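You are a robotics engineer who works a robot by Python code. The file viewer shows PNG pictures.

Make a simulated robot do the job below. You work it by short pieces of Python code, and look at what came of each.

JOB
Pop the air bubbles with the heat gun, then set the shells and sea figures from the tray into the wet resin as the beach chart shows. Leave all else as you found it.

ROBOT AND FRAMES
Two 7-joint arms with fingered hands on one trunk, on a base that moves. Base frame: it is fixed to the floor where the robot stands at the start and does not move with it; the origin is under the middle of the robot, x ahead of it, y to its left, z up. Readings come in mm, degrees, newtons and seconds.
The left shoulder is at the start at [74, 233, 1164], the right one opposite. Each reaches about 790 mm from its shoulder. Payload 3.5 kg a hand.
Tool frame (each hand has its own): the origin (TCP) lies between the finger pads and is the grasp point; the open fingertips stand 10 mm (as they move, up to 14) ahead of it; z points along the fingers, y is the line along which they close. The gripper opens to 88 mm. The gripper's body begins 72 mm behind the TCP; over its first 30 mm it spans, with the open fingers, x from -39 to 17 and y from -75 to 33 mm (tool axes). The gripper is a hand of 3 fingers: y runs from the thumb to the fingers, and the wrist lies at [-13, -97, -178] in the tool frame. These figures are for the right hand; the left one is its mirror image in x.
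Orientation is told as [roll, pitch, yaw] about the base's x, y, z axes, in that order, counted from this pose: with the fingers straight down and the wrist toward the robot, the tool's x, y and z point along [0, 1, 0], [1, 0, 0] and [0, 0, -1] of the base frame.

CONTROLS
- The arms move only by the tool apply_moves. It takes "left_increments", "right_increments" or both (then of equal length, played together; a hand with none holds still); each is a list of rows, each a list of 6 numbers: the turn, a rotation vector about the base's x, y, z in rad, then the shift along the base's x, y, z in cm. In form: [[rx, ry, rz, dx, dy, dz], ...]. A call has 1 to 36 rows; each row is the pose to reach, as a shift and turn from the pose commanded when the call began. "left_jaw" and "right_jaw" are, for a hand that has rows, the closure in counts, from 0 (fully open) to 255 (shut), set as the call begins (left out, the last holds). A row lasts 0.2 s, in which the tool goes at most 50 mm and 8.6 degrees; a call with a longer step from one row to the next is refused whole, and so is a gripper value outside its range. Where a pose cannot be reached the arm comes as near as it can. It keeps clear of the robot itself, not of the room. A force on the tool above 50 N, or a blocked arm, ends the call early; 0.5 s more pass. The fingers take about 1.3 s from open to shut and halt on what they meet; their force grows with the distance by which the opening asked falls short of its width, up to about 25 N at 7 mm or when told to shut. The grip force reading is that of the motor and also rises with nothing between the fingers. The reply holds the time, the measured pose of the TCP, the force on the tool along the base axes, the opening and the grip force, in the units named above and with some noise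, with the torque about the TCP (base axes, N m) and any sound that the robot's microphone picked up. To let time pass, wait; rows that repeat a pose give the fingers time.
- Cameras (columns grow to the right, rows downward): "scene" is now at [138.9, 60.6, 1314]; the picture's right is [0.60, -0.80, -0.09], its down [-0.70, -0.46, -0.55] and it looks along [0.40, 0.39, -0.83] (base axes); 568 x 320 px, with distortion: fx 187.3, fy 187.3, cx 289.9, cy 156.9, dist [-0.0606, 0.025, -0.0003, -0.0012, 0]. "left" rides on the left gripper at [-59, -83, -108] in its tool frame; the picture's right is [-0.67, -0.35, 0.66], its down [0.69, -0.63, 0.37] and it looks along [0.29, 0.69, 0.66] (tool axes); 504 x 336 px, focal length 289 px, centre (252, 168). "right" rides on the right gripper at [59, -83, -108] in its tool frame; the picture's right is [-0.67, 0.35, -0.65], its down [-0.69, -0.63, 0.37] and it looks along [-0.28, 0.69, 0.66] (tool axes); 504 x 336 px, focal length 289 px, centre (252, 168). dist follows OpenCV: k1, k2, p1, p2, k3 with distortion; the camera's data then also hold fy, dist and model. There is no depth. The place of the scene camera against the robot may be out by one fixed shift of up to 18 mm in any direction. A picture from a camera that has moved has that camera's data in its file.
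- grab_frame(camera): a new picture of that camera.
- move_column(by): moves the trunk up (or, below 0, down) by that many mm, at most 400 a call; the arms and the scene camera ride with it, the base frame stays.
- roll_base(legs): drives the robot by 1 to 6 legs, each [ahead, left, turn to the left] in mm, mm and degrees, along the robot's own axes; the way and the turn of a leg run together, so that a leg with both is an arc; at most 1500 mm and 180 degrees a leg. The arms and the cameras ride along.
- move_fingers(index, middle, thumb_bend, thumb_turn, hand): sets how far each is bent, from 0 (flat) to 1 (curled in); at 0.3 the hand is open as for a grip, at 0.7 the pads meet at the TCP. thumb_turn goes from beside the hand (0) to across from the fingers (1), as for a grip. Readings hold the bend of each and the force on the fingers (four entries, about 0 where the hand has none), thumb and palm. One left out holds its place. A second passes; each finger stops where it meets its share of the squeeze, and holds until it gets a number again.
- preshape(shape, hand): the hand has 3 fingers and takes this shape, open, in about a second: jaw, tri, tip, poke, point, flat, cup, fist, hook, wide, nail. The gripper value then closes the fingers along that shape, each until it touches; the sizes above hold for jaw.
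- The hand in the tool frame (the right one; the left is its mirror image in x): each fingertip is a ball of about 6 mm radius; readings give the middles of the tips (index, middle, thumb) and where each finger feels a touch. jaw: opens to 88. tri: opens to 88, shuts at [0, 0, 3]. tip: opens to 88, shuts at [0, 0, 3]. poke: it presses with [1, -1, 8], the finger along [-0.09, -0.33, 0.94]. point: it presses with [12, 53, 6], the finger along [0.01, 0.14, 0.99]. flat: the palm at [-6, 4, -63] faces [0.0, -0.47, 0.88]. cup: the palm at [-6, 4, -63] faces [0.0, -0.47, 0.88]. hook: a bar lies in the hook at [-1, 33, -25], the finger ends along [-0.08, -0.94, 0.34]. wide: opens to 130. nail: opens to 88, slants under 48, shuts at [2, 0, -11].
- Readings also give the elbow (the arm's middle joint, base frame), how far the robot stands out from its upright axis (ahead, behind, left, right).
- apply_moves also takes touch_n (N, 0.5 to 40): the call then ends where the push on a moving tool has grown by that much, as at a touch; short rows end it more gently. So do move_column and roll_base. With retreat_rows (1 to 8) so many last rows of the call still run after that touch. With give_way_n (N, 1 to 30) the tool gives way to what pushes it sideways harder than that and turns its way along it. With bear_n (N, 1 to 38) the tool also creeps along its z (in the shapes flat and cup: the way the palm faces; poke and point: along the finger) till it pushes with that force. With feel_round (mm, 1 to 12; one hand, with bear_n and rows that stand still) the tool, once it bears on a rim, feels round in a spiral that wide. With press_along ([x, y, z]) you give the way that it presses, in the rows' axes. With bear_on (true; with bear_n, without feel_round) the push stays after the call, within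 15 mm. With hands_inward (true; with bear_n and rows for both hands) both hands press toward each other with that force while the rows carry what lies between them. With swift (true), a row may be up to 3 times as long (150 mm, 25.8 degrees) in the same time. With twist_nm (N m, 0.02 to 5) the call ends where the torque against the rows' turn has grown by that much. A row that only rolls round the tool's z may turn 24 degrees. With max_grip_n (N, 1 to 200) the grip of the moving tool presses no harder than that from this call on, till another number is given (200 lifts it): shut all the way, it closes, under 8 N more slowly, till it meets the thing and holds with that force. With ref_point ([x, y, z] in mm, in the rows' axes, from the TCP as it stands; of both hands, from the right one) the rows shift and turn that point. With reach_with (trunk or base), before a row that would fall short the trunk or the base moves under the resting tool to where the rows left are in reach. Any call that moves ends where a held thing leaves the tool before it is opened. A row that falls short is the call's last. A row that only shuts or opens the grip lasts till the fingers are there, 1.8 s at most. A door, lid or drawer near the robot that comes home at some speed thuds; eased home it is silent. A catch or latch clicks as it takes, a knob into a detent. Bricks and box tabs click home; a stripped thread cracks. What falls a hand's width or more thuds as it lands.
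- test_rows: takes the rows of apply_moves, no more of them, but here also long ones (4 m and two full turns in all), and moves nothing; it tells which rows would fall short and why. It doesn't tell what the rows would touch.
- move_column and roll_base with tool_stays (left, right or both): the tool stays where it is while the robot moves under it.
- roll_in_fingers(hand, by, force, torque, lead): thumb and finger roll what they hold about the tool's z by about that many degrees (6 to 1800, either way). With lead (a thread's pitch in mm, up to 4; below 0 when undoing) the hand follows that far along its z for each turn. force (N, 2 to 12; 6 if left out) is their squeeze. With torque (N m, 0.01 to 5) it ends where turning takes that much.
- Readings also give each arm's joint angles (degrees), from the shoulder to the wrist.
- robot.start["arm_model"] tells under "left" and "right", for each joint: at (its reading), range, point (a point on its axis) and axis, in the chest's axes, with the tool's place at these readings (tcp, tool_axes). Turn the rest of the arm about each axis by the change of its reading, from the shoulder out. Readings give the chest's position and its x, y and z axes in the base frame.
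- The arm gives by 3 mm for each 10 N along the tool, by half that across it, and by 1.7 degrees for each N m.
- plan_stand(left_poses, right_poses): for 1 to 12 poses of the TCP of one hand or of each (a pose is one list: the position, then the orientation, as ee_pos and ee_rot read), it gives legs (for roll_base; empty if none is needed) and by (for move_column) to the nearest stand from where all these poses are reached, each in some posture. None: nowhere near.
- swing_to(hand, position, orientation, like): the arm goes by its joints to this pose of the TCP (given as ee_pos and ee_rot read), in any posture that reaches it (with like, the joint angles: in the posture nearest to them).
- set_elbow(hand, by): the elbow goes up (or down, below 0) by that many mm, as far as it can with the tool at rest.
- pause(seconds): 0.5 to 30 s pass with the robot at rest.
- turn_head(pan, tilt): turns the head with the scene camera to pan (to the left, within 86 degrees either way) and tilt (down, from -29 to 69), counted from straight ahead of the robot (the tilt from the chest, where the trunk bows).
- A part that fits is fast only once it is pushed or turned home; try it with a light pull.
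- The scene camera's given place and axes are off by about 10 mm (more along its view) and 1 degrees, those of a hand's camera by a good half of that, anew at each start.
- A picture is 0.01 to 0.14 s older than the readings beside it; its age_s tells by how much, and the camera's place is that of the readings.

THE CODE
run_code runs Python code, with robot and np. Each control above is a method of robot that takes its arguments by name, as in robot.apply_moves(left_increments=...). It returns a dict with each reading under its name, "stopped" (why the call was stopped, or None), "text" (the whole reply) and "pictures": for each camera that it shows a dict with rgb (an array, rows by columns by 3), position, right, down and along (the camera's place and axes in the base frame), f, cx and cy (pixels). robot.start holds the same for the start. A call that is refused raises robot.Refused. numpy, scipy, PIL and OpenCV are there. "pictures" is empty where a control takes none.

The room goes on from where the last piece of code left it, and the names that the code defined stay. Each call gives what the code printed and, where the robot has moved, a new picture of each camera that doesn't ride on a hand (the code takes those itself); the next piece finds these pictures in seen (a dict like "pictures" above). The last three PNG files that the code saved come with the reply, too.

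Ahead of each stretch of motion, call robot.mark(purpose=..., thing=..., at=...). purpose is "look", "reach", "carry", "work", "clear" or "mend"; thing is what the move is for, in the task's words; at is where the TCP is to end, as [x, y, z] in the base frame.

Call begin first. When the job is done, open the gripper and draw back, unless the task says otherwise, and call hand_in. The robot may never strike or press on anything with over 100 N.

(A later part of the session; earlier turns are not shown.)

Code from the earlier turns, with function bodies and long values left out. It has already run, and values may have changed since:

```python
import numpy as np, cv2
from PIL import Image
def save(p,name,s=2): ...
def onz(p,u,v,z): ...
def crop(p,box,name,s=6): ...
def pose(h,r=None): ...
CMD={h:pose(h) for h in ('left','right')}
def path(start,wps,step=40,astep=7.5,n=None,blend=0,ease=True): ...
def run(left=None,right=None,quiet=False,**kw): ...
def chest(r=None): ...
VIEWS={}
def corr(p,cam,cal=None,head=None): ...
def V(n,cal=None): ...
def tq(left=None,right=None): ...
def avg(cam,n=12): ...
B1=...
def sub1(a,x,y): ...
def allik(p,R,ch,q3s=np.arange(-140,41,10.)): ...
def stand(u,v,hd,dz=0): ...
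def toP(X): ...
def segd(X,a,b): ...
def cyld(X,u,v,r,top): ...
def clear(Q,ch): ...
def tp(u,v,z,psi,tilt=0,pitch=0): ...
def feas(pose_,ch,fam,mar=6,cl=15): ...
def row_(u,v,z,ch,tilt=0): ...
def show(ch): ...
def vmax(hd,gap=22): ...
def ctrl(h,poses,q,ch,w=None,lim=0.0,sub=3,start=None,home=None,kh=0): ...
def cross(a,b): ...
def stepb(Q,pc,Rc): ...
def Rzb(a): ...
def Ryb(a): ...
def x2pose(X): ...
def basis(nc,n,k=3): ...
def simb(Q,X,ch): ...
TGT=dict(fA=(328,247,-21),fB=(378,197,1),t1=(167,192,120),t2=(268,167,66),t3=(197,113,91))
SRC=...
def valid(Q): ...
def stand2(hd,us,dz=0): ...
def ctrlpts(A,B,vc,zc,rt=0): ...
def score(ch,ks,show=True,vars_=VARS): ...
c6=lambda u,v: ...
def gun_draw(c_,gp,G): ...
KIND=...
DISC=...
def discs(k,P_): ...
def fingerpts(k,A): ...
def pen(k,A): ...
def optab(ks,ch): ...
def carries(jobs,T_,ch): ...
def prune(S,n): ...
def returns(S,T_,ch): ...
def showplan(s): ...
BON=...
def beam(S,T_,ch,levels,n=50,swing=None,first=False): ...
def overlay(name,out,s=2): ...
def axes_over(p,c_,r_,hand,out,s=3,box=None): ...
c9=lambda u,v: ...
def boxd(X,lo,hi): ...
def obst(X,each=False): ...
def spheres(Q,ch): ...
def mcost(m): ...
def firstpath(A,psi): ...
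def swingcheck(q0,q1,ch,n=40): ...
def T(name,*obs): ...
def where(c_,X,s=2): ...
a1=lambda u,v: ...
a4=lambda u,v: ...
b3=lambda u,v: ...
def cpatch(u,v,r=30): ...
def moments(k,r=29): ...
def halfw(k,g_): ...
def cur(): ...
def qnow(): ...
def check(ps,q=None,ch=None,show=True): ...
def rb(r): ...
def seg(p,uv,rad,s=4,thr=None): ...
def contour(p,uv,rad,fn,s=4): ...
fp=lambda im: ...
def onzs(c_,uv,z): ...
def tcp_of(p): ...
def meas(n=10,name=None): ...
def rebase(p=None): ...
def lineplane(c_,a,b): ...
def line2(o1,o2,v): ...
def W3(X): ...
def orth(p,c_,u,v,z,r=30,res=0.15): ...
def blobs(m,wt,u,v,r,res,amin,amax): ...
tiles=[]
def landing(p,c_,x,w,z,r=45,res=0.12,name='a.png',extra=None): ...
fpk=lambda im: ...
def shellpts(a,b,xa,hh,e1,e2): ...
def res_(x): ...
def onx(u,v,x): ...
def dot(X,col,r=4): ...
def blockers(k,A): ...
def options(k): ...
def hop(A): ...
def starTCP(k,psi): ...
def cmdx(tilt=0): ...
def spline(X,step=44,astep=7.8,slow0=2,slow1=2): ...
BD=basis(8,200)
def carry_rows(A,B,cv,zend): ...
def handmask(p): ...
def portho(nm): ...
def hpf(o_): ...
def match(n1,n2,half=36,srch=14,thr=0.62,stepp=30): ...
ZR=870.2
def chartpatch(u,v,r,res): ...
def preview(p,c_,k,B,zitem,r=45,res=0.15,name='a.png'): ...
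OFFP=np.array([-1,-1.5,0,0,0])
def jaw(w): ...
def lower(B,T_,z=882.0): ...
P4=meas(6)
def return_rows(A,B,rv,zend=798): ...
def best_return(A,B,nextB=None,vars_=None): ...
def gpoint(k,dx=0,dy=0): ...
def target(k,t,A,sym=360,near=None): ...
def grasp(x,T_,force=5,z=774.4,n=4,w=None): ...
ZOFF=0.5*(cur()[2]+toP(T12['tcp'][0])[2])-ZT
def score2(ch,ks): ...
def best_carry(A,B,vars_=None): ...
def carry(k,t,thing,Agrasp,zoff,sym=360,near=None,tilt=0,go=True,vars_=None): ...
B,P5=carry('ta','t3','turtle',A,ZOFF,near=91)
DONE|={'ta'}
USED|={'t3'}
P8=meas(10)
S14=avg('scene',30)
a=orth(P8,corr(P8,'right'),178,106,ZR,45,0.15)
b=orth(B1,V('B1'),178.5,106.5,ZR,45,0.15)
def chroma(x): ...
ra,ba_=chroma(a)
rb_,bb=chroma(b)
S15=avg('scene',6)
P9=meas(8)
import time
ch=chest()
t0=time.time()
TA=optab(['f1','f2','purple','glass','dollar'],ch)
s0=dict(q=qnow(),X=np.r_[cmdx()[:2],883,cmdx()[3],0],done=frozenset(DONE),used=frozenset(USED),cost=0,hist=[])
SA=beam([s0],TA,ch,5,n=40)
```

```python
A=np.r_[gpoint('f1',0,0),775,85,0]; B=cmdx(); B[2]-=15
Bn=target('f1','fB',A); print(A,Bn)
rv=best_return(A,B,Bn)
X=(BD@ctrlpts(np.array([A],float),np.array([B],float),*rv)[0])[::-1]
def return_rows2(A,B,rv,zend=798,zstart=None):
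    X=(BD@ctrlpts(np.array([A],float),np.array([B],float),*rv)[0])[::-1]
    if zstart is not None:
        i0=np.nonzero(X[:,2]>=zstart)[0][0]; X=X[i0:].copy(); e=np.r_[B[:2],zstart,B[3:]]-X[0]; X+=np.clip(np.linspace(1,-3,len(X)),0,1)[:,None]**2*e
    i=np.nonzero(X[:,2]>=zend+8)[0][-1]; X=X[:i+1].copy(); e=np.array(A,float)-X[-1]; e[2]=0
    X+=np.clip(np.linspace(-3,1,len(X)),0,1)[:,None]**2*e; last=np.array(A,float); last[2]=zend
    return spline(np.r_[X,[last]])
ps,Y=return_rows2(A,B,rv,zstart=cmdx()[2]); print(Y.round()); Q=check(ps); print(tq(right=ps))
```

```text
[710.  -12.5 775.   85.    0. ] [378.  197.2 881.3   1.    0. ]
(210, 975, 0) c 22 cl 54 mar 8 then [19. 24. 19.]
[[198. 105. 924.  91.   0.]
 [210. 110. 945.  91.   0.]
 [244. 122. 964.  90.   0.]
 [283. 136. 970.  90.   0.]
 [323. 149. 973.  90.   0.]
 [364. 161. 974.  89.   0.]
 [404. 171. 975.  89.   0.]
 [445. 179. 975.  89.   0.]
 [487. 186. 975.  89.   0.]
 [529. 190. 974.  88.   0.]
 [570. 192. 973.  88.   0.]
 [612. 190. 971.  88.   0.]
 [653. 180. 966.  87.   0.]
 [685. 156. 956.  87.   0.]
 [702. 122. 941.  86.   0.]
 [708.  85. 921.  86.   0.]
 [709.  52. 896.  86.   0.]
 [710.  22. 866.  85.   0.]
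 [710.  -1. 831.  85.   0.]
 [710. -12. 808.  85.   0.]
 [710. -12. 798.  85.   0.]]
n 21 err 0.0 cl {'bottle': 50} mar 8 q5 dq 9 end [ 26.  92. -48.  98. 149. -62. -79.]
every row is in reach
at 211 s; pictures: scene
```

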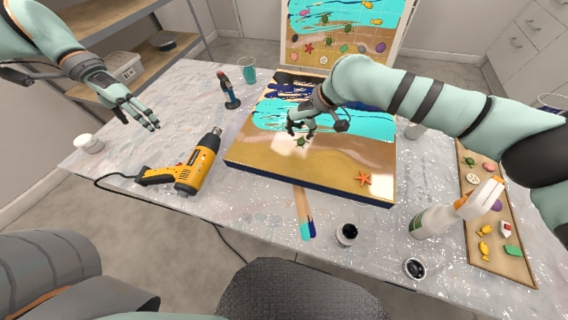

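```python
robot.mark(purpose='reach',thing='yellow fish on the tray',at=tp(*A)[0].round().tolist())
r=run(right=ps,quiet=True,right_jaw=jaw(32)); rb(r)
T13=meas(10,'T13'); save(T13,'b.png',2); print(toP(T13['tcp'][0]).round(1),T13['sd'])
landing(T13,V('T13'),A,32,771)
```

```text
t 216.0 None at [711.  -11.5 798.6  85.1] rot [-0.1, -0.1, 95.8] F [0.3, 0.3, 0.3] w 29.5 g 0.0 ff [0.0, 0.0, 0.0, 0.0, 0.1, 0.0] 
  tips [1.3, 21.2, 3.7] [0.4, -21.2, 2.8] q [ 25.  92. -47.  99. 148. -61. -79.]
[710.2 -13.  797.7] [0. 0. 0.]
at 216 s; pictures: scene, b.png, a.png
```

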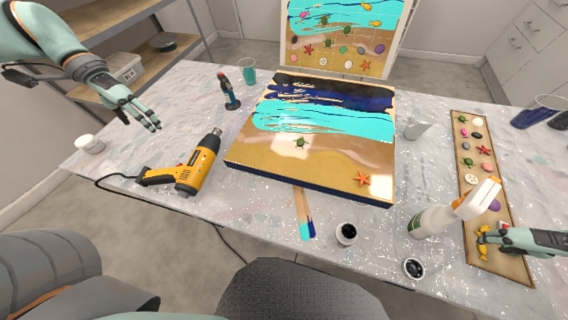

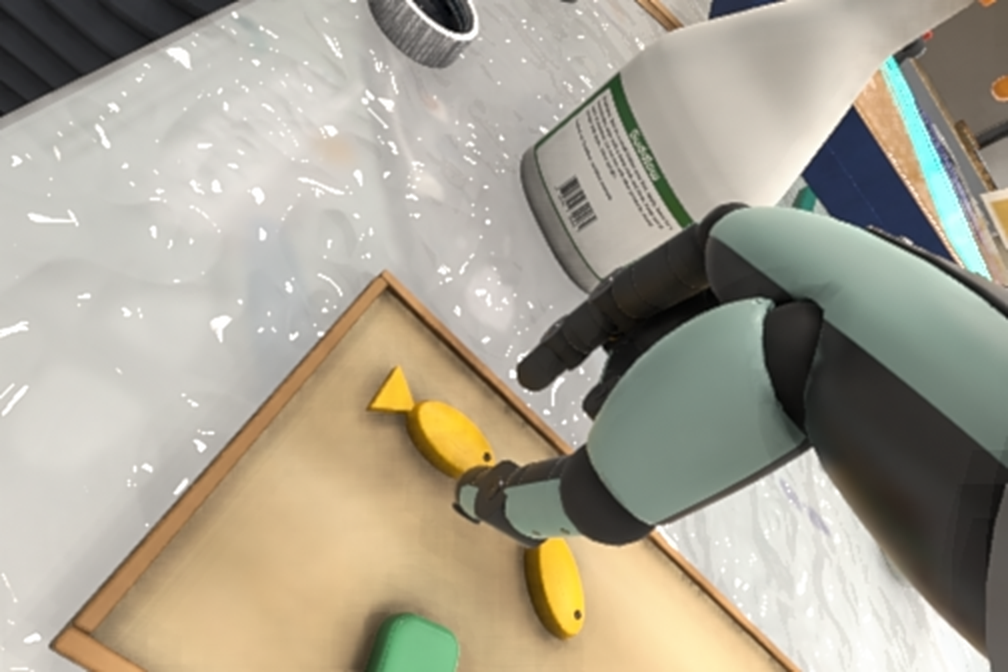

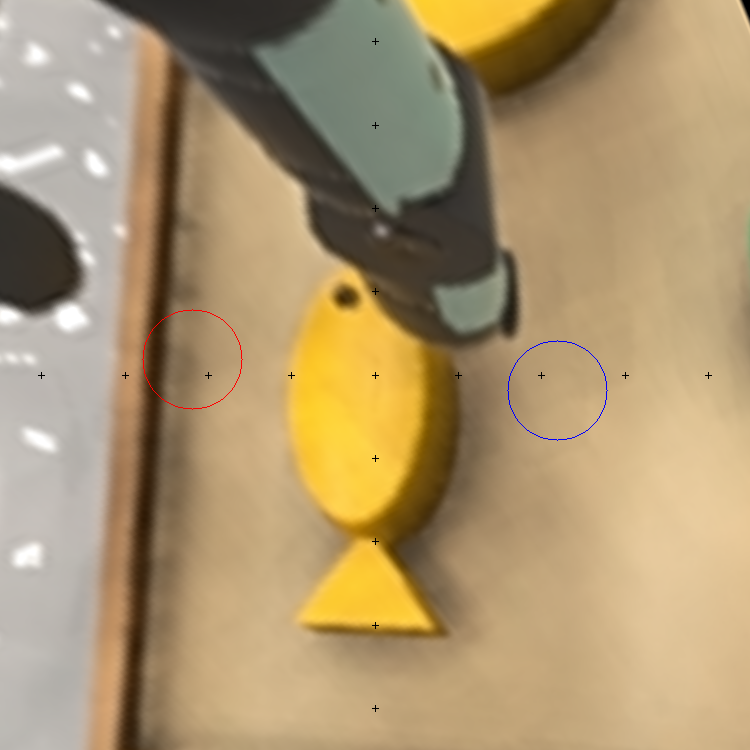

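```python
def gridim(p,c_,u,v,z,r=30,res=0.1,st=5):
    im=np.clip(orth(p,c_,u,v,z,r,res),0,255).astype(np.uint8)
    for a in range(int(np.ceil((u-r)/st)*st),int(u+r)+1,st):
        for b in range(int(np.ceil((v-r)/st)*st),int(v+r)+1,st):
            cv2.drawMarker(im,(int((a-u+r)/res),int((v+r-b)/res)),(0,0,0),0,7 if a%10==0 and b%10==0 else 2,1)
        if a%10==0: cv2.putText(im,str(a),(int((a-u+r)/res)-12,12),0,0.4,(0,0,255),1)
    for b in range(int(np.ceil((v-r)/10)*10),int(v+r)+1,10): cv2.putText(im,str(b),(0,int((v+r-b)/res)+4),0,0.4,(0,0,255),1)
    return im
print(toP(V('T13')['position']))
Image.fromarray(np.hstack([gridim(T13,V('T13'),710,-18,773.7),gridim(T13,V('T13'),710,-18,765.7)])).save('a.png')
Image.fromarray(np.hstack([gridim(T13,V('T13'),727,36,773.7),np.clip(chartpatch(378,197.2,30,0.1),0,255).astype(np.uint8)])).save('b.png')
```

```text
[797.77551944 -82.29638652 907.26829311]
at 216 s; pictures: a.png, b.png
```

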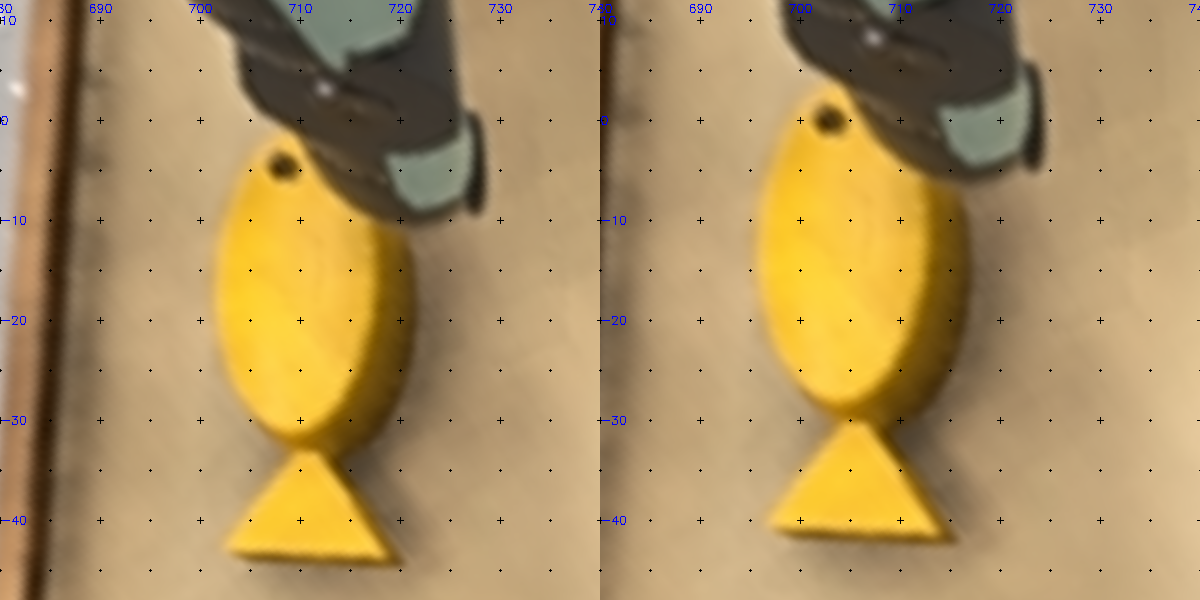

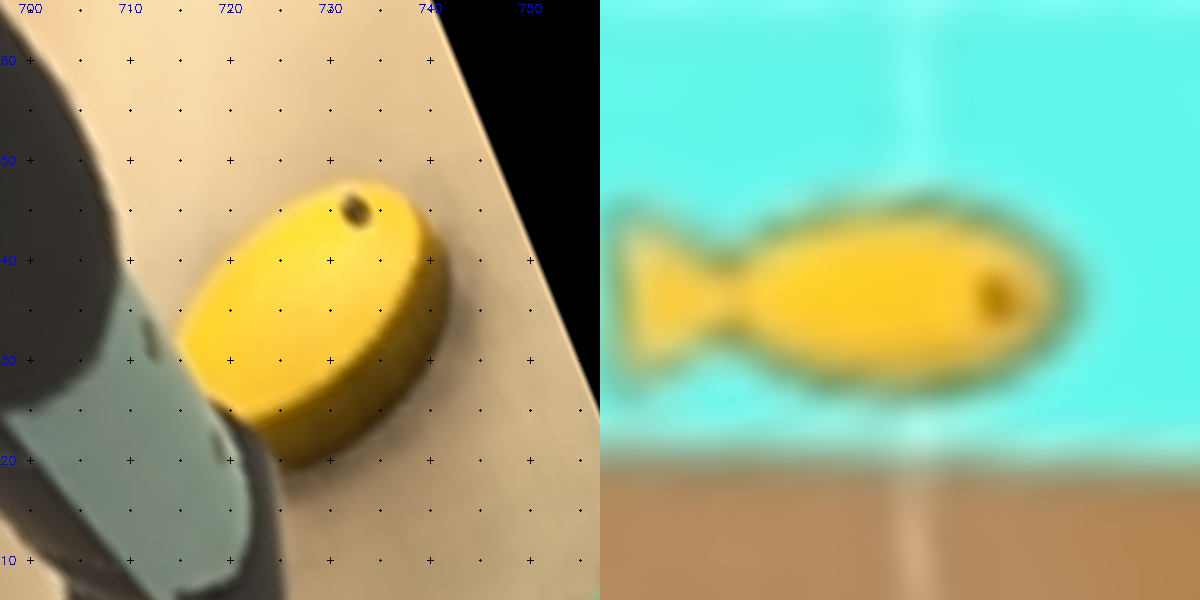

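```python
SRC['f1']=(708.8,-16.1,87); SRC['f2']=(725.5,36.4,44)
A=np.r_[gpoint('f1',-1,-0.5),775,86,0]; print(A)
r=grasp(A,T13,force=5,w=27)
T14=meas(6); save(T14,'b.png',2); print(toP(T14['tcp'][0]).round(1))
```

```text
[709.24697881 -17.12479751 775.          86.           0.        ]
resync right
t 217.8 stopped in row 5 (right hand): the force on the tool changed by as much as was asked; the commanded pose now lies on the row's line, as far along as the tool got at [708.1 -15.5 777.3  86.1] rot [0.0, 0.0, 96.8] F [-0.1, 1.3, 0.6] w 24.8 g 0.1 ff [1.6, 0.1, 0.0, 0.0, 0.0, 0.1] 
  tips [-0.3, 18.5, 5.0] [0.0, -19.8, 2.7] q [ 24.  89. -48.  97. 146. -61. -81.]
  >> right_touch: [[2.8, 20.8, 9.6], -, -]
TOUCHED HIGH, not closing
[707.8 -17.9 775.5]
at 218 s; pictures: scene, b.png
```

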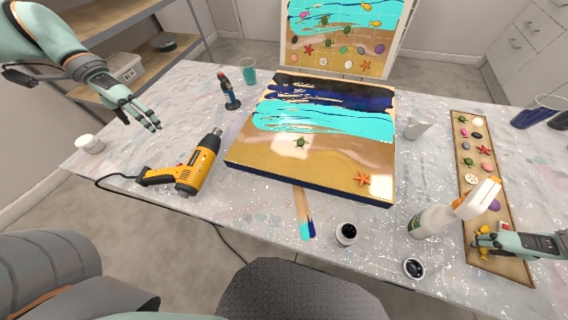

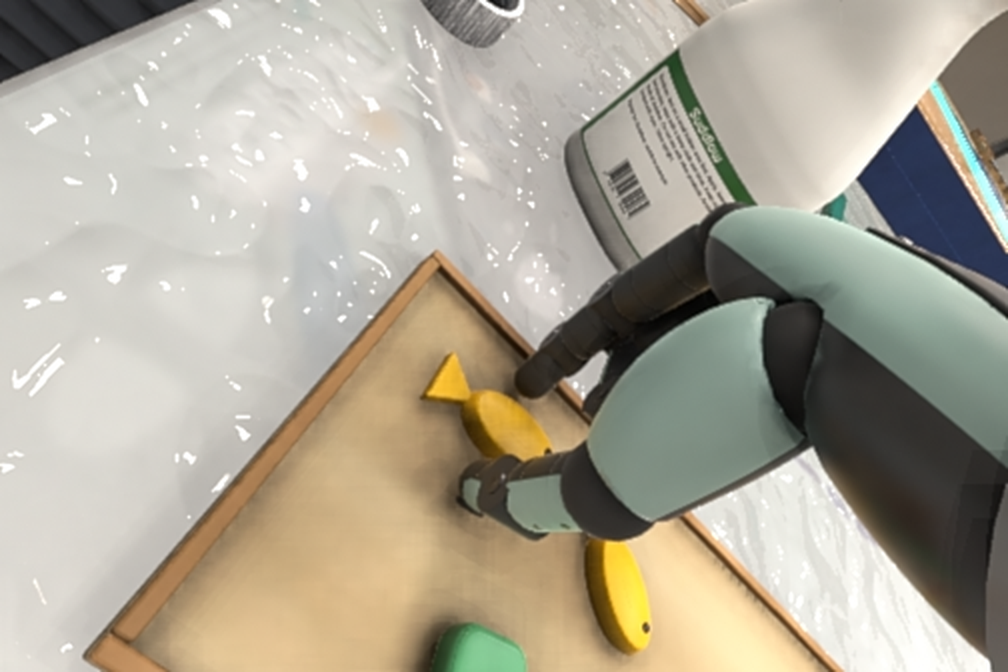

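```python
p_,R_=CMD['right']; print(toP(p_))
x=np.array([708.6,-16.6,775.6,86,0]); CMD['right']=(0.5*T14['tcp'][0]+0.5*pose('right')[0],CMD['right'][1])
r=run(right=[tp(*x)]*4,right_jaw=255,max_grip_n=5,quiet=True); rb(r)
T15=meas(6); save(T15,'b.png',2); print(toP(T15['tcp'][0]).round(1))
Image.fromarray(gridim(T15,V('T13') if 0 else corr(T15,'right'),710,-18,772.7)).save('a.png')
```

```text
[708.12602165 -15.54565721 777.3       ]
t 219.0 None at [708.5 -15.4 777.4  86.1] rot [0.0, 0.0, 96.8] F [-0.1, 1.7, 3.5] w 9.6 g 4.7 ff [8.0, 0.0, 0.0, 0.0, 4.9, 0.0] 
  tips [-0.1, 11.5, 4.8] [-0.4, -14.4, 2.8] q [ 24.  89. -48.  97. 146. -61. -81.]
  >> right_touch: [[0.7, 8.7, 7.7], -, [0.4, -8.7, 3.1]]
[708.2 -17.7 775.7]
at 219 s; pictures: scene, b.png, a.png
```

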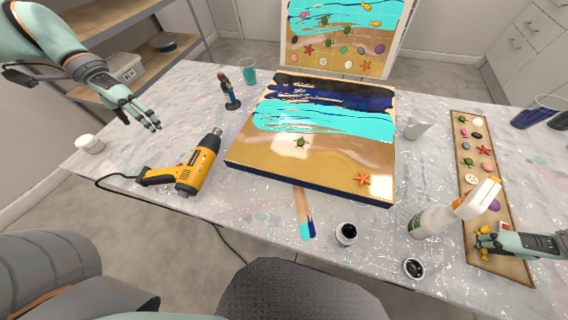

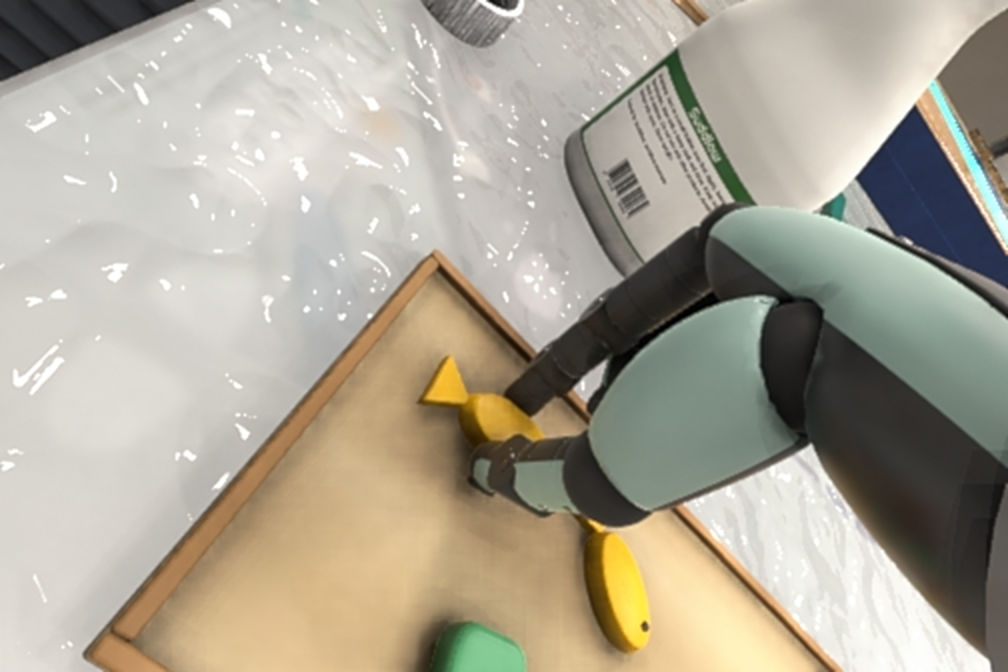

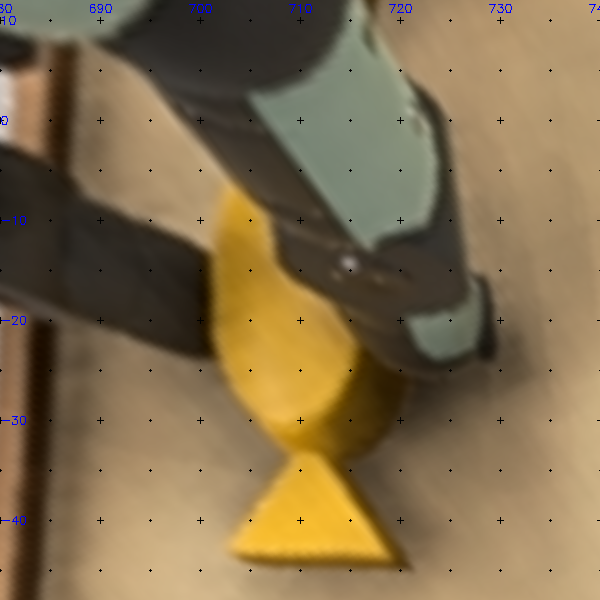

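```python
SRC['f1']=(710,-16.3,87.5)
B,P10=carry('f1','fB','yellow fish',[708.3,-16.8,776.5,86,0],13.0)
if P10 is not None:
    save(P10,'b.png',2); print(toP(P10['tcp'][0]).round(1)); preview(P10,corr(P10,'right'),'fB',B+OFFP,5.5)
```

```text
(250, 1030, -1) c 19 cl 59 mar 11
n 20 err 0.0 cl {'bottle': 56} mar 11 q5 dq 18 end [ 87.  42. -78.  96.  74. -87. 106.]
every row is in reach [ 3.774e+02  1.989e+02  8.842e+02 -5.000e-01  0.000e+00]
t 224.1 None at [ 3.792e+02  1.953e+02  9.060e+02 -5.000e-01] rot [-0.1, 0.2, 10.2] F [0.0, -0.1, 0.5] w 9.4 g 5.1 ff [4.9, 0.0, 0.0, 0.1, 4.6, 0.0] 
  tips [-0.3, 10.9, 3.9] [0.0, -13.7, 1.8] q [ 86.  44. -77.  98.  74. -88. 106.]
  >> right_touch: [[0.1, 6.0, 4.5], -, [-0.3, -9.3, 3.5]]
[378.4 196.  905. ]
at 224 s; pictures: scene, b.png, a.png
```

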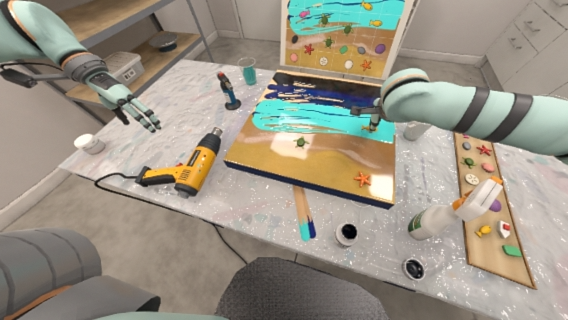

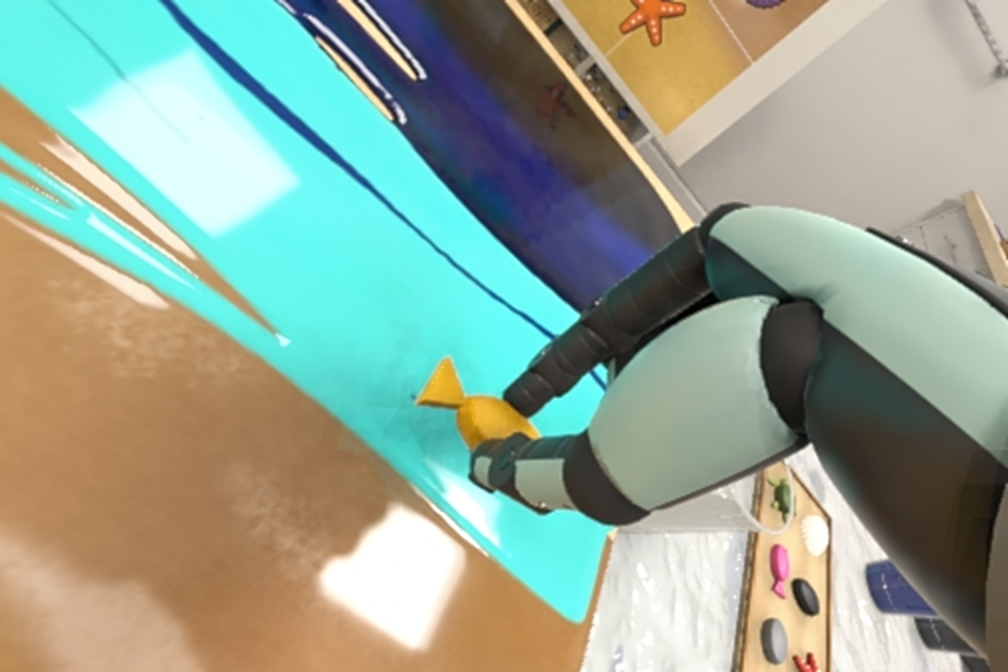

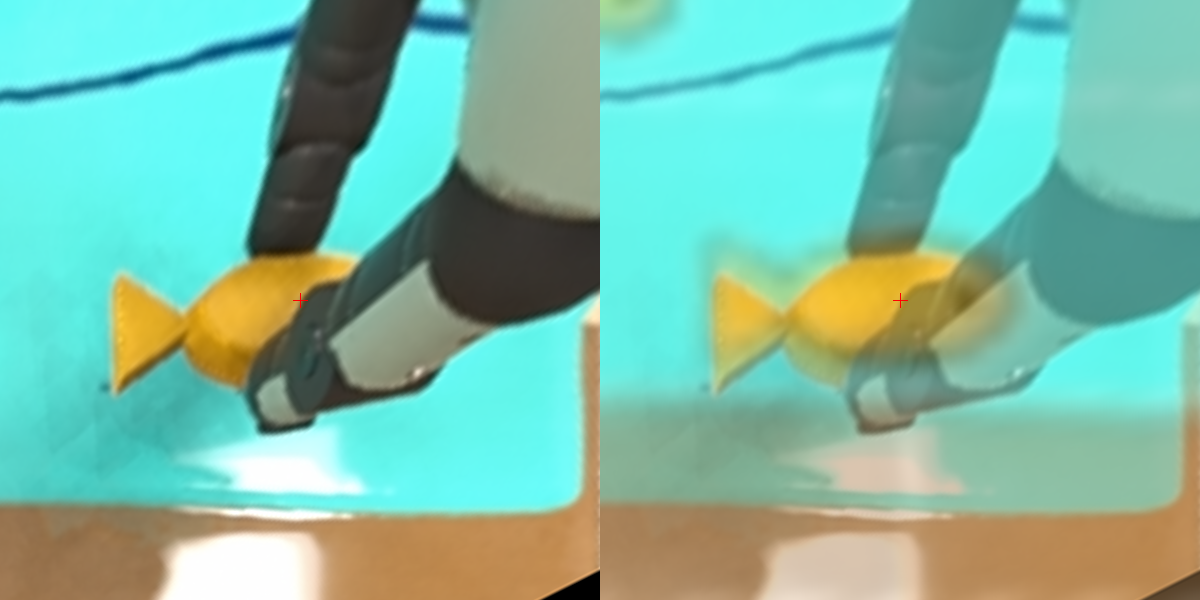

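```python
r=lower(B,P10,z=884.3); P11=meas(4); print(toP(P11['tcp'][0]).round(1))
def letgo(w,thing,n=1):
    robot.mark(purpose='clear',thing=thing,at=np.round(CMD['right'][0]).tolist())
    r=run(right=[CMD['right']]*n,right_jaw=jaw(w),quiet=True); rb(r); return meas(6)
def placed(p,t,zitem,r=45,res=0.15,name='a.png'):
    u,v=TGT[t][:2]; a=orth(p,corr(p,'right'),u+OFFP[0],v+OFFP[1],ZR+zitem,r,res); b=chartpatch(u,v,r,res); im=np.clip(np.hstack([a,0.5*a+0.5*b]),0,255).astype(np.uint8)
    n=a.shape[0]//2
    for x in (n,3*n): cv2.drawMarker(im,(x,n),(255,0,0),0,14,1)
    Image.fromarray(im).save(name)
zz=0.5*(toP(P11['tcp'][0])[2]+cur()[2]); print(zz)
if 882.8<zz<886:
    P12=letgo(28,'yellow fish'); save(P12,'b.png',2); placed(P12,'fB',6)
```

```text
t 225.6 None at [ 3.764e+02  1.996e+02  8.865e+02 -5.000e-01] rot [-0.1, 0.2, 10.2] F [-0.1, 0.5, -0.1] w 9.3 g 5.3 ff [4.8, 0.0, 0.1, 0.0, 4.5, 0.0] 
  tips [-0.3, 10.9, 3.9] [0.0, -13.7, 1.8] q [ 84.  42. -77.  96.  71. -87. 106.]
  >> right_touch: [[-0.1, 7.4, 5.1], -, [0.4, -8.9, 6.1]]
[375.2 198.6 884.7]
885.5875210891123
t 227.3 None at [ 3.763e+02  1.993e+02  8.866e+02 -5.000e-01] rot [-0.1, 0.2, 10.2] F [-0.3, 0.5, 0.8] w 27.9 g 0.1 ff [0.0, 0.0, 0.0, 0.0, 0.0, 0.0] 
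  tips [1.5, 19.2, 3.7] [0.2, -20.1, 2.8] q [ 84.  42. -77.  96.  71. -87. 106.]
at 227 s; pictures: scene, b.png, a.png
```

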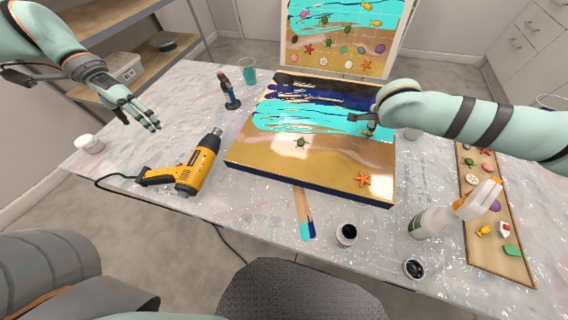

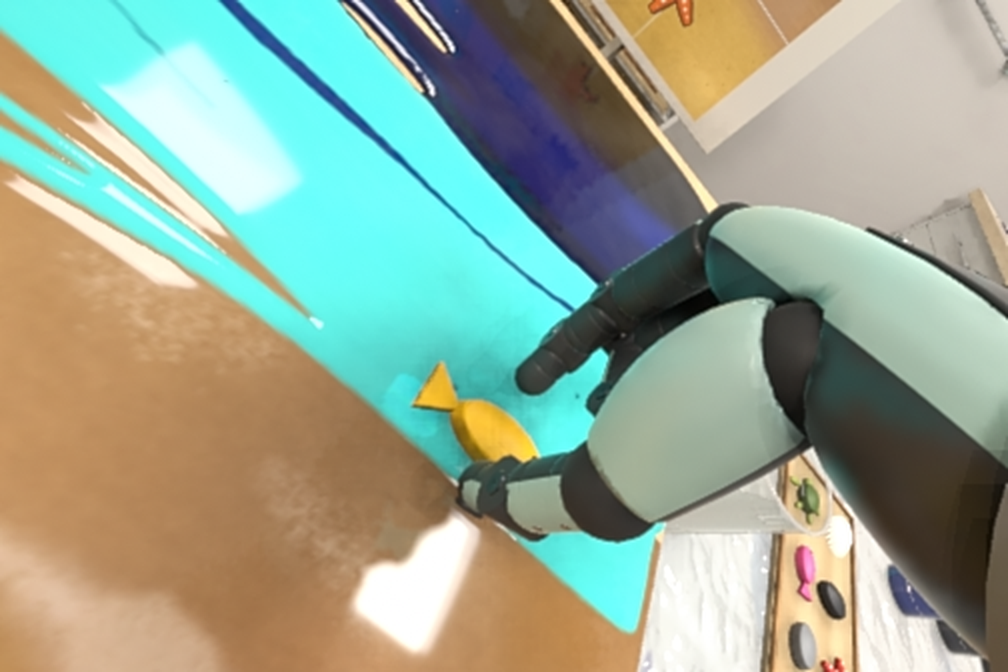

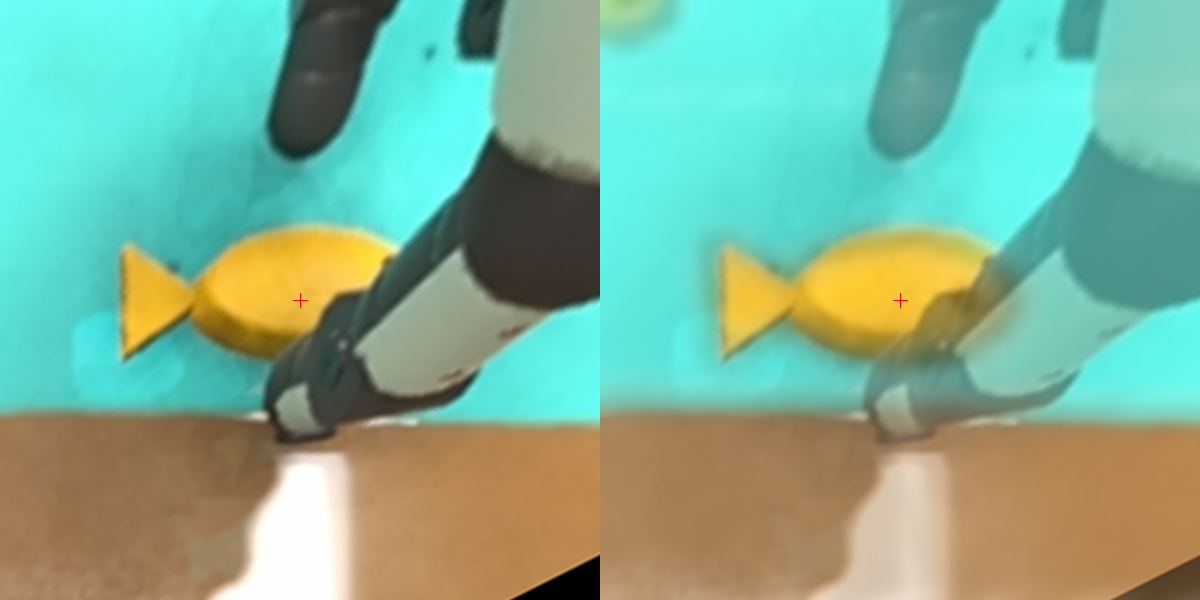

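```python
DONE.add('f1'); USED.add('fB')
def reach(k,A,thing,w,nextB=None,name=None,zend=798,mincl=30,go=True,vars_=None,tilt=0):
    B=cmdx(tilt); A=np.array(A,float)
    rv=best_return(A,B,nextB,vars_); ps,Y=return_rows(A,B,rv,zend); Q=check(ps); msg=tq(right=ps); print(msg)
    if go and msg.startswith('every') and clear(Q,chest())[3:].min()>mincl:
        robot.mark(purpose='reach',thing=thing,at=tp(*A)[0].round().tolist())
        kw={} if w is None else dict(right_jaw=jaw(w))
        r=run(right=ps,quiet=True,**kw); rb(r); p=meas(10,name); print(toP(p['tcp'][0]).round(1)); return p
    print('NOT RUN',clear(Q,chest()).round()); print(Y.round())
A=np.r_[gpoint('f2',-1,0),775,44,0]; Bn=target('f2','fA',A); print(A,Bn)
T16=reach('f2',A,'second yellow fish on the tray',None,Bn,'T16')
if T16 is not None:
    save(T16,'b.png',2); Image.fromarray(np.hstack([landing(T16,V('T16'),A,28,772.7,r=36,name=None),gridim(T16,V('T16'),725,35,772.7)])).save('a.png')
```

```text
[724.7806602   35.70534163 775.          44.           0.        ] [327.06394046 247.15184165 881.3        -20.6          0.        ]
(210, 975, 0) c 14 cl 80 mar 29 then [16. 18. 18.]
n 16 err 0.0 cl {'bottle': 65} mar 28 q5 dq 16 end [ 31.  96. -58. 103. 135. -27. -52.]
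every row is in reach
t 231.6 None at [725.1  37.9 800.4  44. ] rot [-0.1, 0.3, 54.7] F [0.7, 1.0, 0.4] w 27.7 g 0.1 ff [0.0, 0.0, 0.0, 0.1, 0.1, 0.1] 
  tips [1.5, 19.2, 3.7] [0.2, -20.1, 2.8] q [ 32.  96. -58. 104. 133. -27. -50.]
[723.6  37.8 799.4]
at 232 s; pictures: scene, b.png, a.png
```

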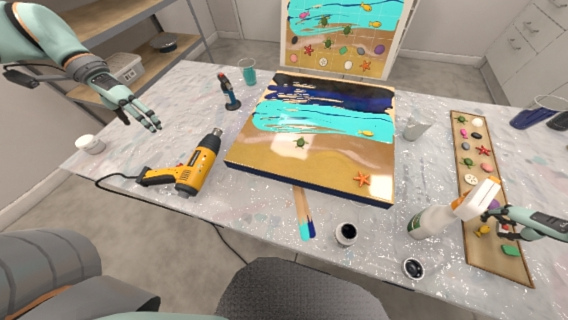

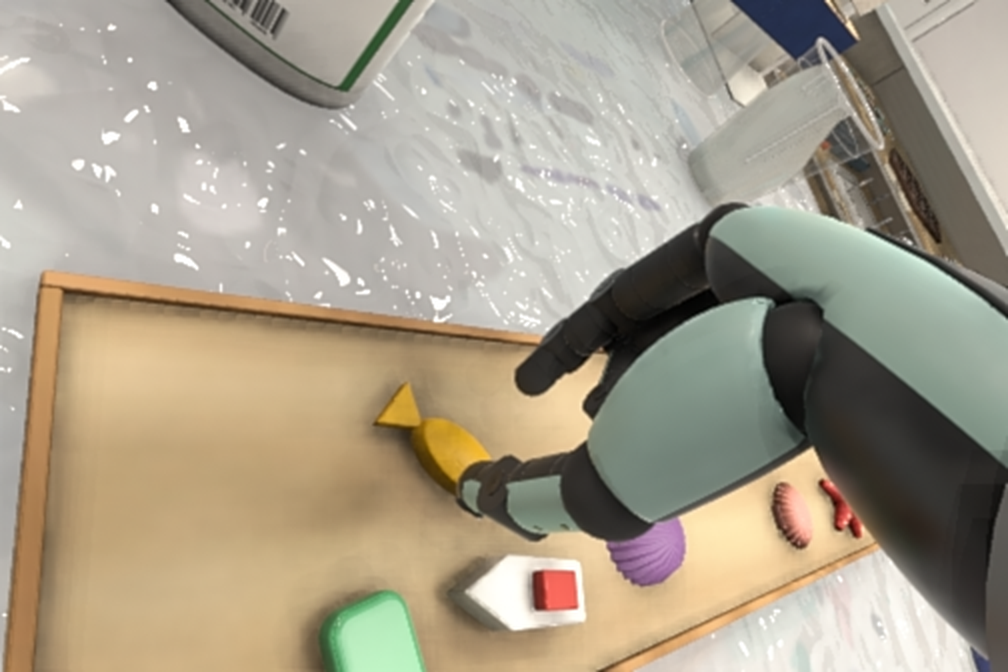

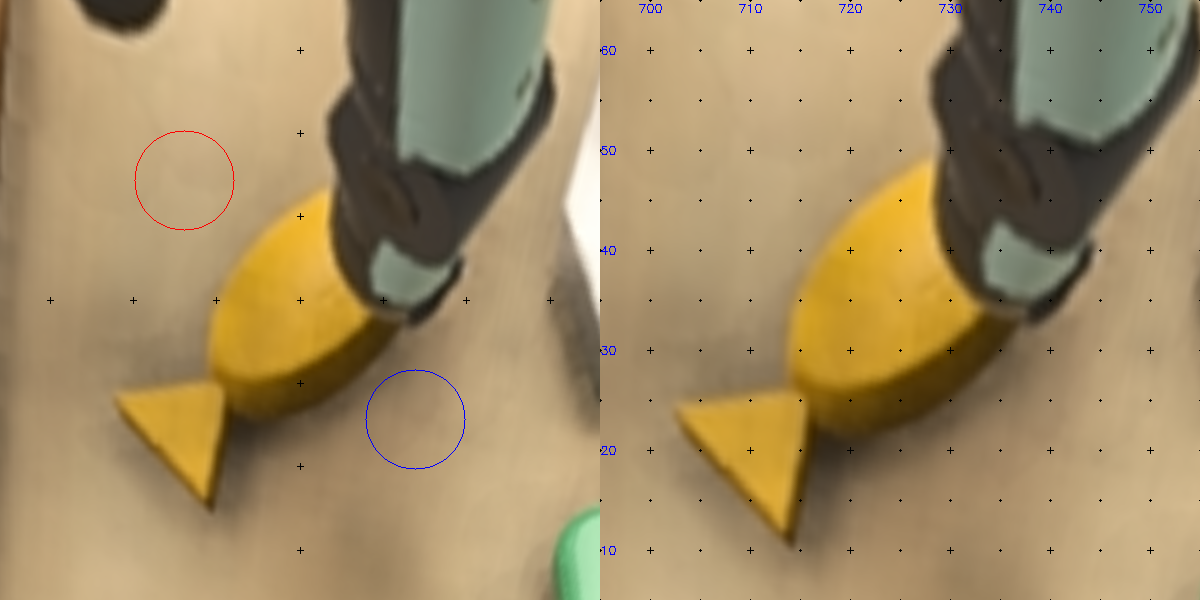

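```python
SRC['f2']=(726.8,37.8,41)
def grasp(x,T_,force=5,z=774.6,n=4,w=None,zmax=777.9):
    rebase(T_); x=list(x); pre=list(x); pre[2]=z+12; x[2]=z; kw={} if w is None else dict(right_jaw=jaw(w))
    r=run(right=path(CMD['right'],[tp(*pre),tp(*x)],step=5,ease=False),touch_n=1.2,quiet=True,**kw); rb(r)
    if r['stopped'] and cur()[2]>zmax: print('TOUCHED HIGH, not closing'); return None
    p_,R_=CMD['right']
    r=run(right=[(p_+[0,0,-0.6 if r['stopped'] else 0],R_)]*n,right_jaw=255,max_grip_n=force,quiet=True); rb(r)
    p=meas(6); p['x']=np.r_[0.5*(toP(p['tcp'][0])+cur()[:3]),cur()[3],x[4]]; print('held at',p['x'].round(1)); return p
A=np.r_[gpoint('f2',-1,0.8),775,41,0]
T17=grasp(A,T16)
if T17 is not None:
    save(T17,'b.png',2); Image.fromarray(gridim(T17,corr(T17,'right'),725,35,772.7)).save('a.png')
```

```text
resync right
t 233.6 stopped in row 6 (right hand): the force on the tool changed by as much as was asked; the commanded pose now lies on the row's line, as far along as the tool got at [724.8  36.  775.6  41.1] rot [-0.1, 0.1, 51.8] F [-0.5, -0.5, 1.4] w 27.4 g 0.1 ff [0.4, 0.1, 0.0, 0.0, 0.4, 0.0] 
  tips [-0.5, 20.5, 2.6] [0.2, -20.1, 2.8] q [ 31.  93. -60. 102. 129. -23. -48.]
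  >> right_touch: [[1.8, 20.7, 10.0], -, [3.0, -22.8, 9.4]]
t 235.4 None at [724.7  36.  775.6  41.1] rot [-0.1, 0.1, 51.8] F [0.2, 0.1, 3.3] w 12.1 g 5.3 ff [6.2, 0.0, 0.1, 0.0, 6.0, 0.0] 
  tips [-0.3, 12.0, 3.1] [0.4, -12.5, 3.3] q [ 31.  93. -60. 102. 130. -23. -48.]
  >> right_touch: [[1.5, 10.1, 5.3], -, [-0.1, -9.0, 4.6]]
held at [724.2  36.2 775.1  41.1   0. ]
at 235 s; pictures: scene, b.png, a.png
```

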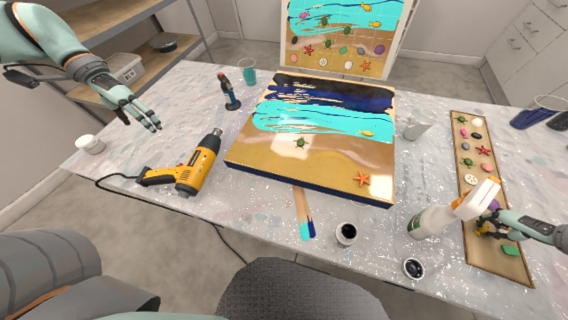

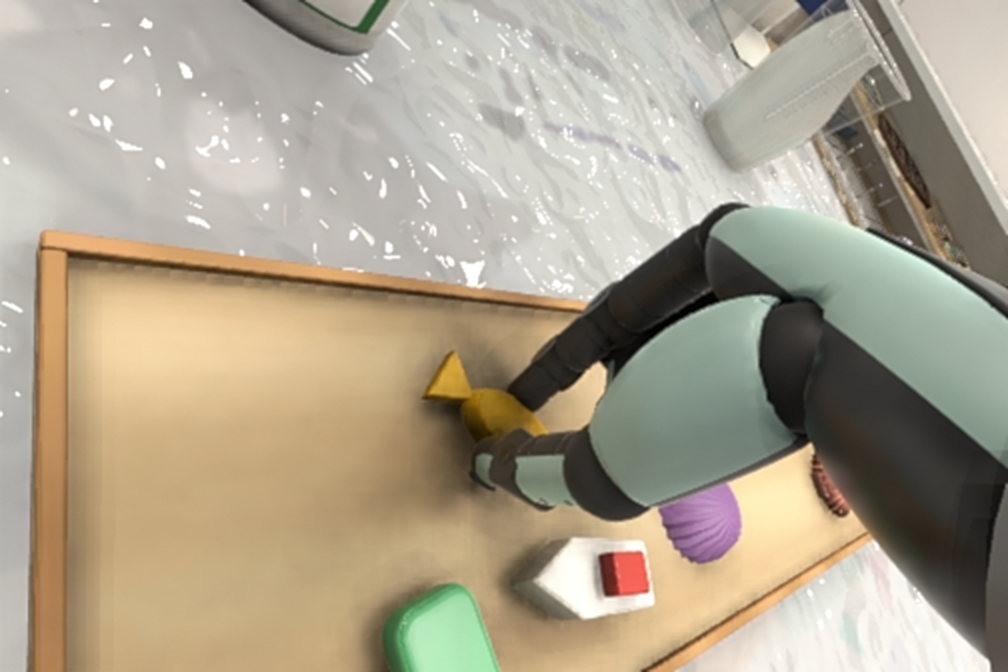

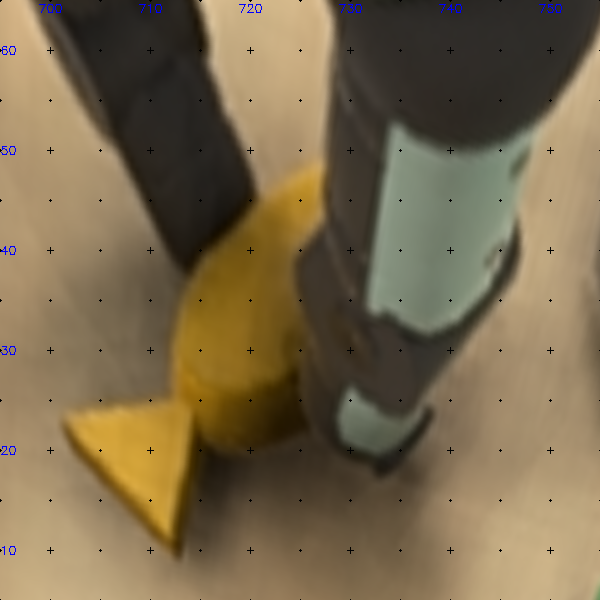

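```python
SRC['f2']=(725.9,36.9,41.5)
B,P13=carry('f2','fA','second yellow fish',T17['x'],13.0)
if P13 is not None:
    save(P13,'b.png',2); print(toP(P13['tcp'][0]).round(1)); preview(P13,corr(P13,'right'),'fA',B,6.5)
```

```text
(210, 975, 0) c 16 cl 60 mar 34
n 17 err 0.0 cl {} mar 34 q5 dq 18 end [ 93.  24. -80.  69.  81. -97. 120.]
every row is in reach [326.6 248.  884.2 -21.    0. ]
t 240.1 None at [325.6 245.  907.4 -21. ] rot [0.2, -0.1, -10.3] F [0.7, -0.1, 0.2] w 13.1 g 5.4 ff [4.2, 0.0, 0.1, 0.0, 4.0, 0.0] 
  tips [-0.3, 12.0, 3.1] [1.1, -12.1, 1.9] q [ 93.  25. -79.  72.  81. -99. 122.]
  >> right_touch: [[0.1, 8.5, 4.0], -, [1.1, -6.7, 2.9]]
[325.1 245.7 907.5]
at 240 s; pictures: scene, b.png, a.png
```

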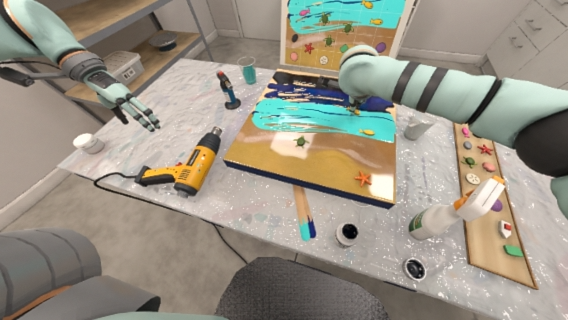

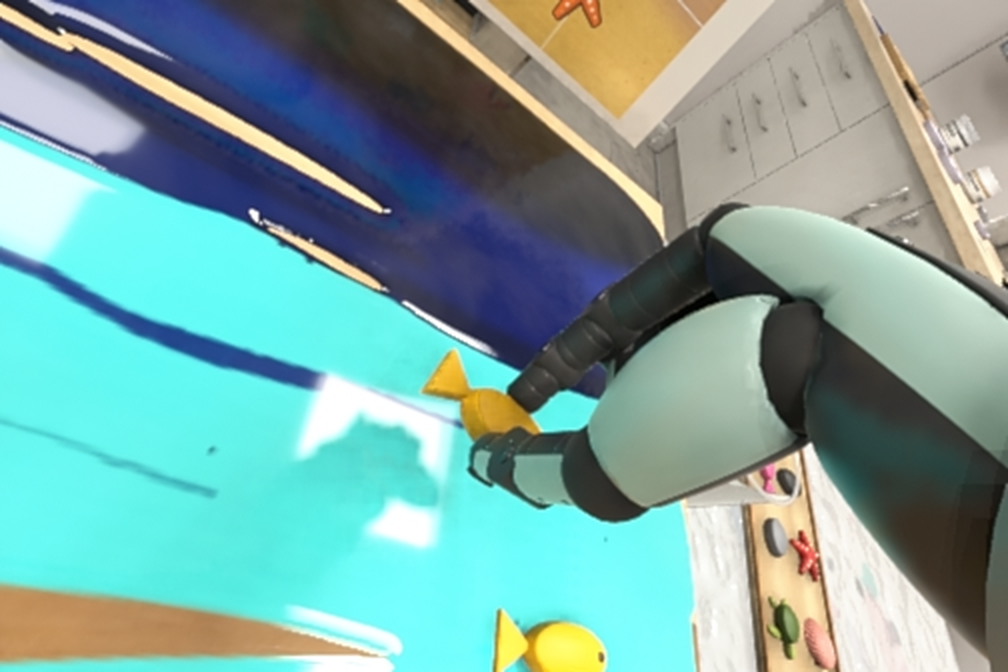

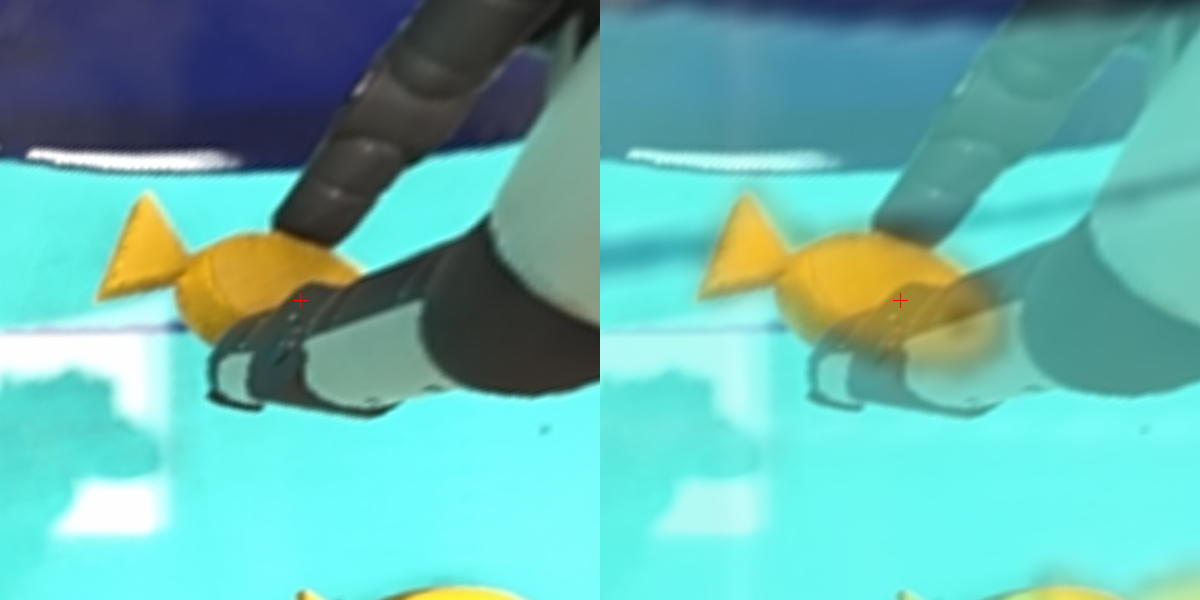

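```python
r=lower(B,P13,z=883.6); P14=meas(4); zz=0.5*(toP(P14['tcp'][0])[2]+cur()[2]); print(zz)
if 882.6<zz<886:
    P15=letgo(28,'second yellow fish'); placed(P15,'fA',6.5)
c_=corr(P13,'right')
sp=[toP(onz(c_,np.array(uv)/2,ZR)) for uv in ((212,450),(605,540))]; print(sp)
tiles=[]
for s_ in sp:
    row=[]
    for nm in ['L1','R1','L2','A1','A2','A3','A4','B1','B2','B3']:
        v=VIEWS[nm]; im=np.clip(orth(v['p'],V(nm),s_[0],s_[1],ZR,25,0.4),0,255).astype(np.uint8); cv2.putText(im,nm,(2,12),0,0.4,(255,0,0),1); row.append(im)
    row.append(np.clip(orth(P13,c_,s_[0],s_[1],ZR,25,0.4),0,255).astype(np.uint8)); tiles.append(np.hstack(row))
Image.fromarray(np.vstack(tiles)).save('b.png')
```

```text
t 241.5 None at [326.7 247.9 884.  -21. ] rot [0.2, 0.0, -10.3] F [-0.8, -0.5, -0.4] w 13.5 g 5.0 ff [4.0, 0.0, 0.0, 0.0, 4.0, 0.1] 
  tips [-0.3, 12.0, 3.1] [-0.2, -11.9, 2.4] q [ 91.  24. -81.  70.  78. -95. 121.]
  >> right_touch: [[0.6, 9.2, 4.4], -, [0.0, -6.7, 2.8]]
883.7344146089283
t 243.0 None at [326.8 247.7 884.5 -21. ] rot [0.2, 0.0, -10.3] F [-0.1, 0.2, -1.6] w 27.4 g 0.0 ff [0.1, 0.0, 0.0, 0.0, 0.1, 0.0] 
  tips [0.5, 19.1, 2.6] [-0.2, -20.2, 2.2] q [ 91.  24. -81.  70.  78. -95. 122.]
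Traceback (most recent call last):
  File "code198", line 5, in <module>
    sp=[toP(onz(c_,np.array(uv)/2,ZR)) for uv in ((212,450),(605,540))]; print(sp)
            ~~~^^^^^^^^^^^^^^^^^^^^^^
TypeError: onz() missing 1 required positional argument: 'z'
at 243 s; pictures: scene, a.png
```

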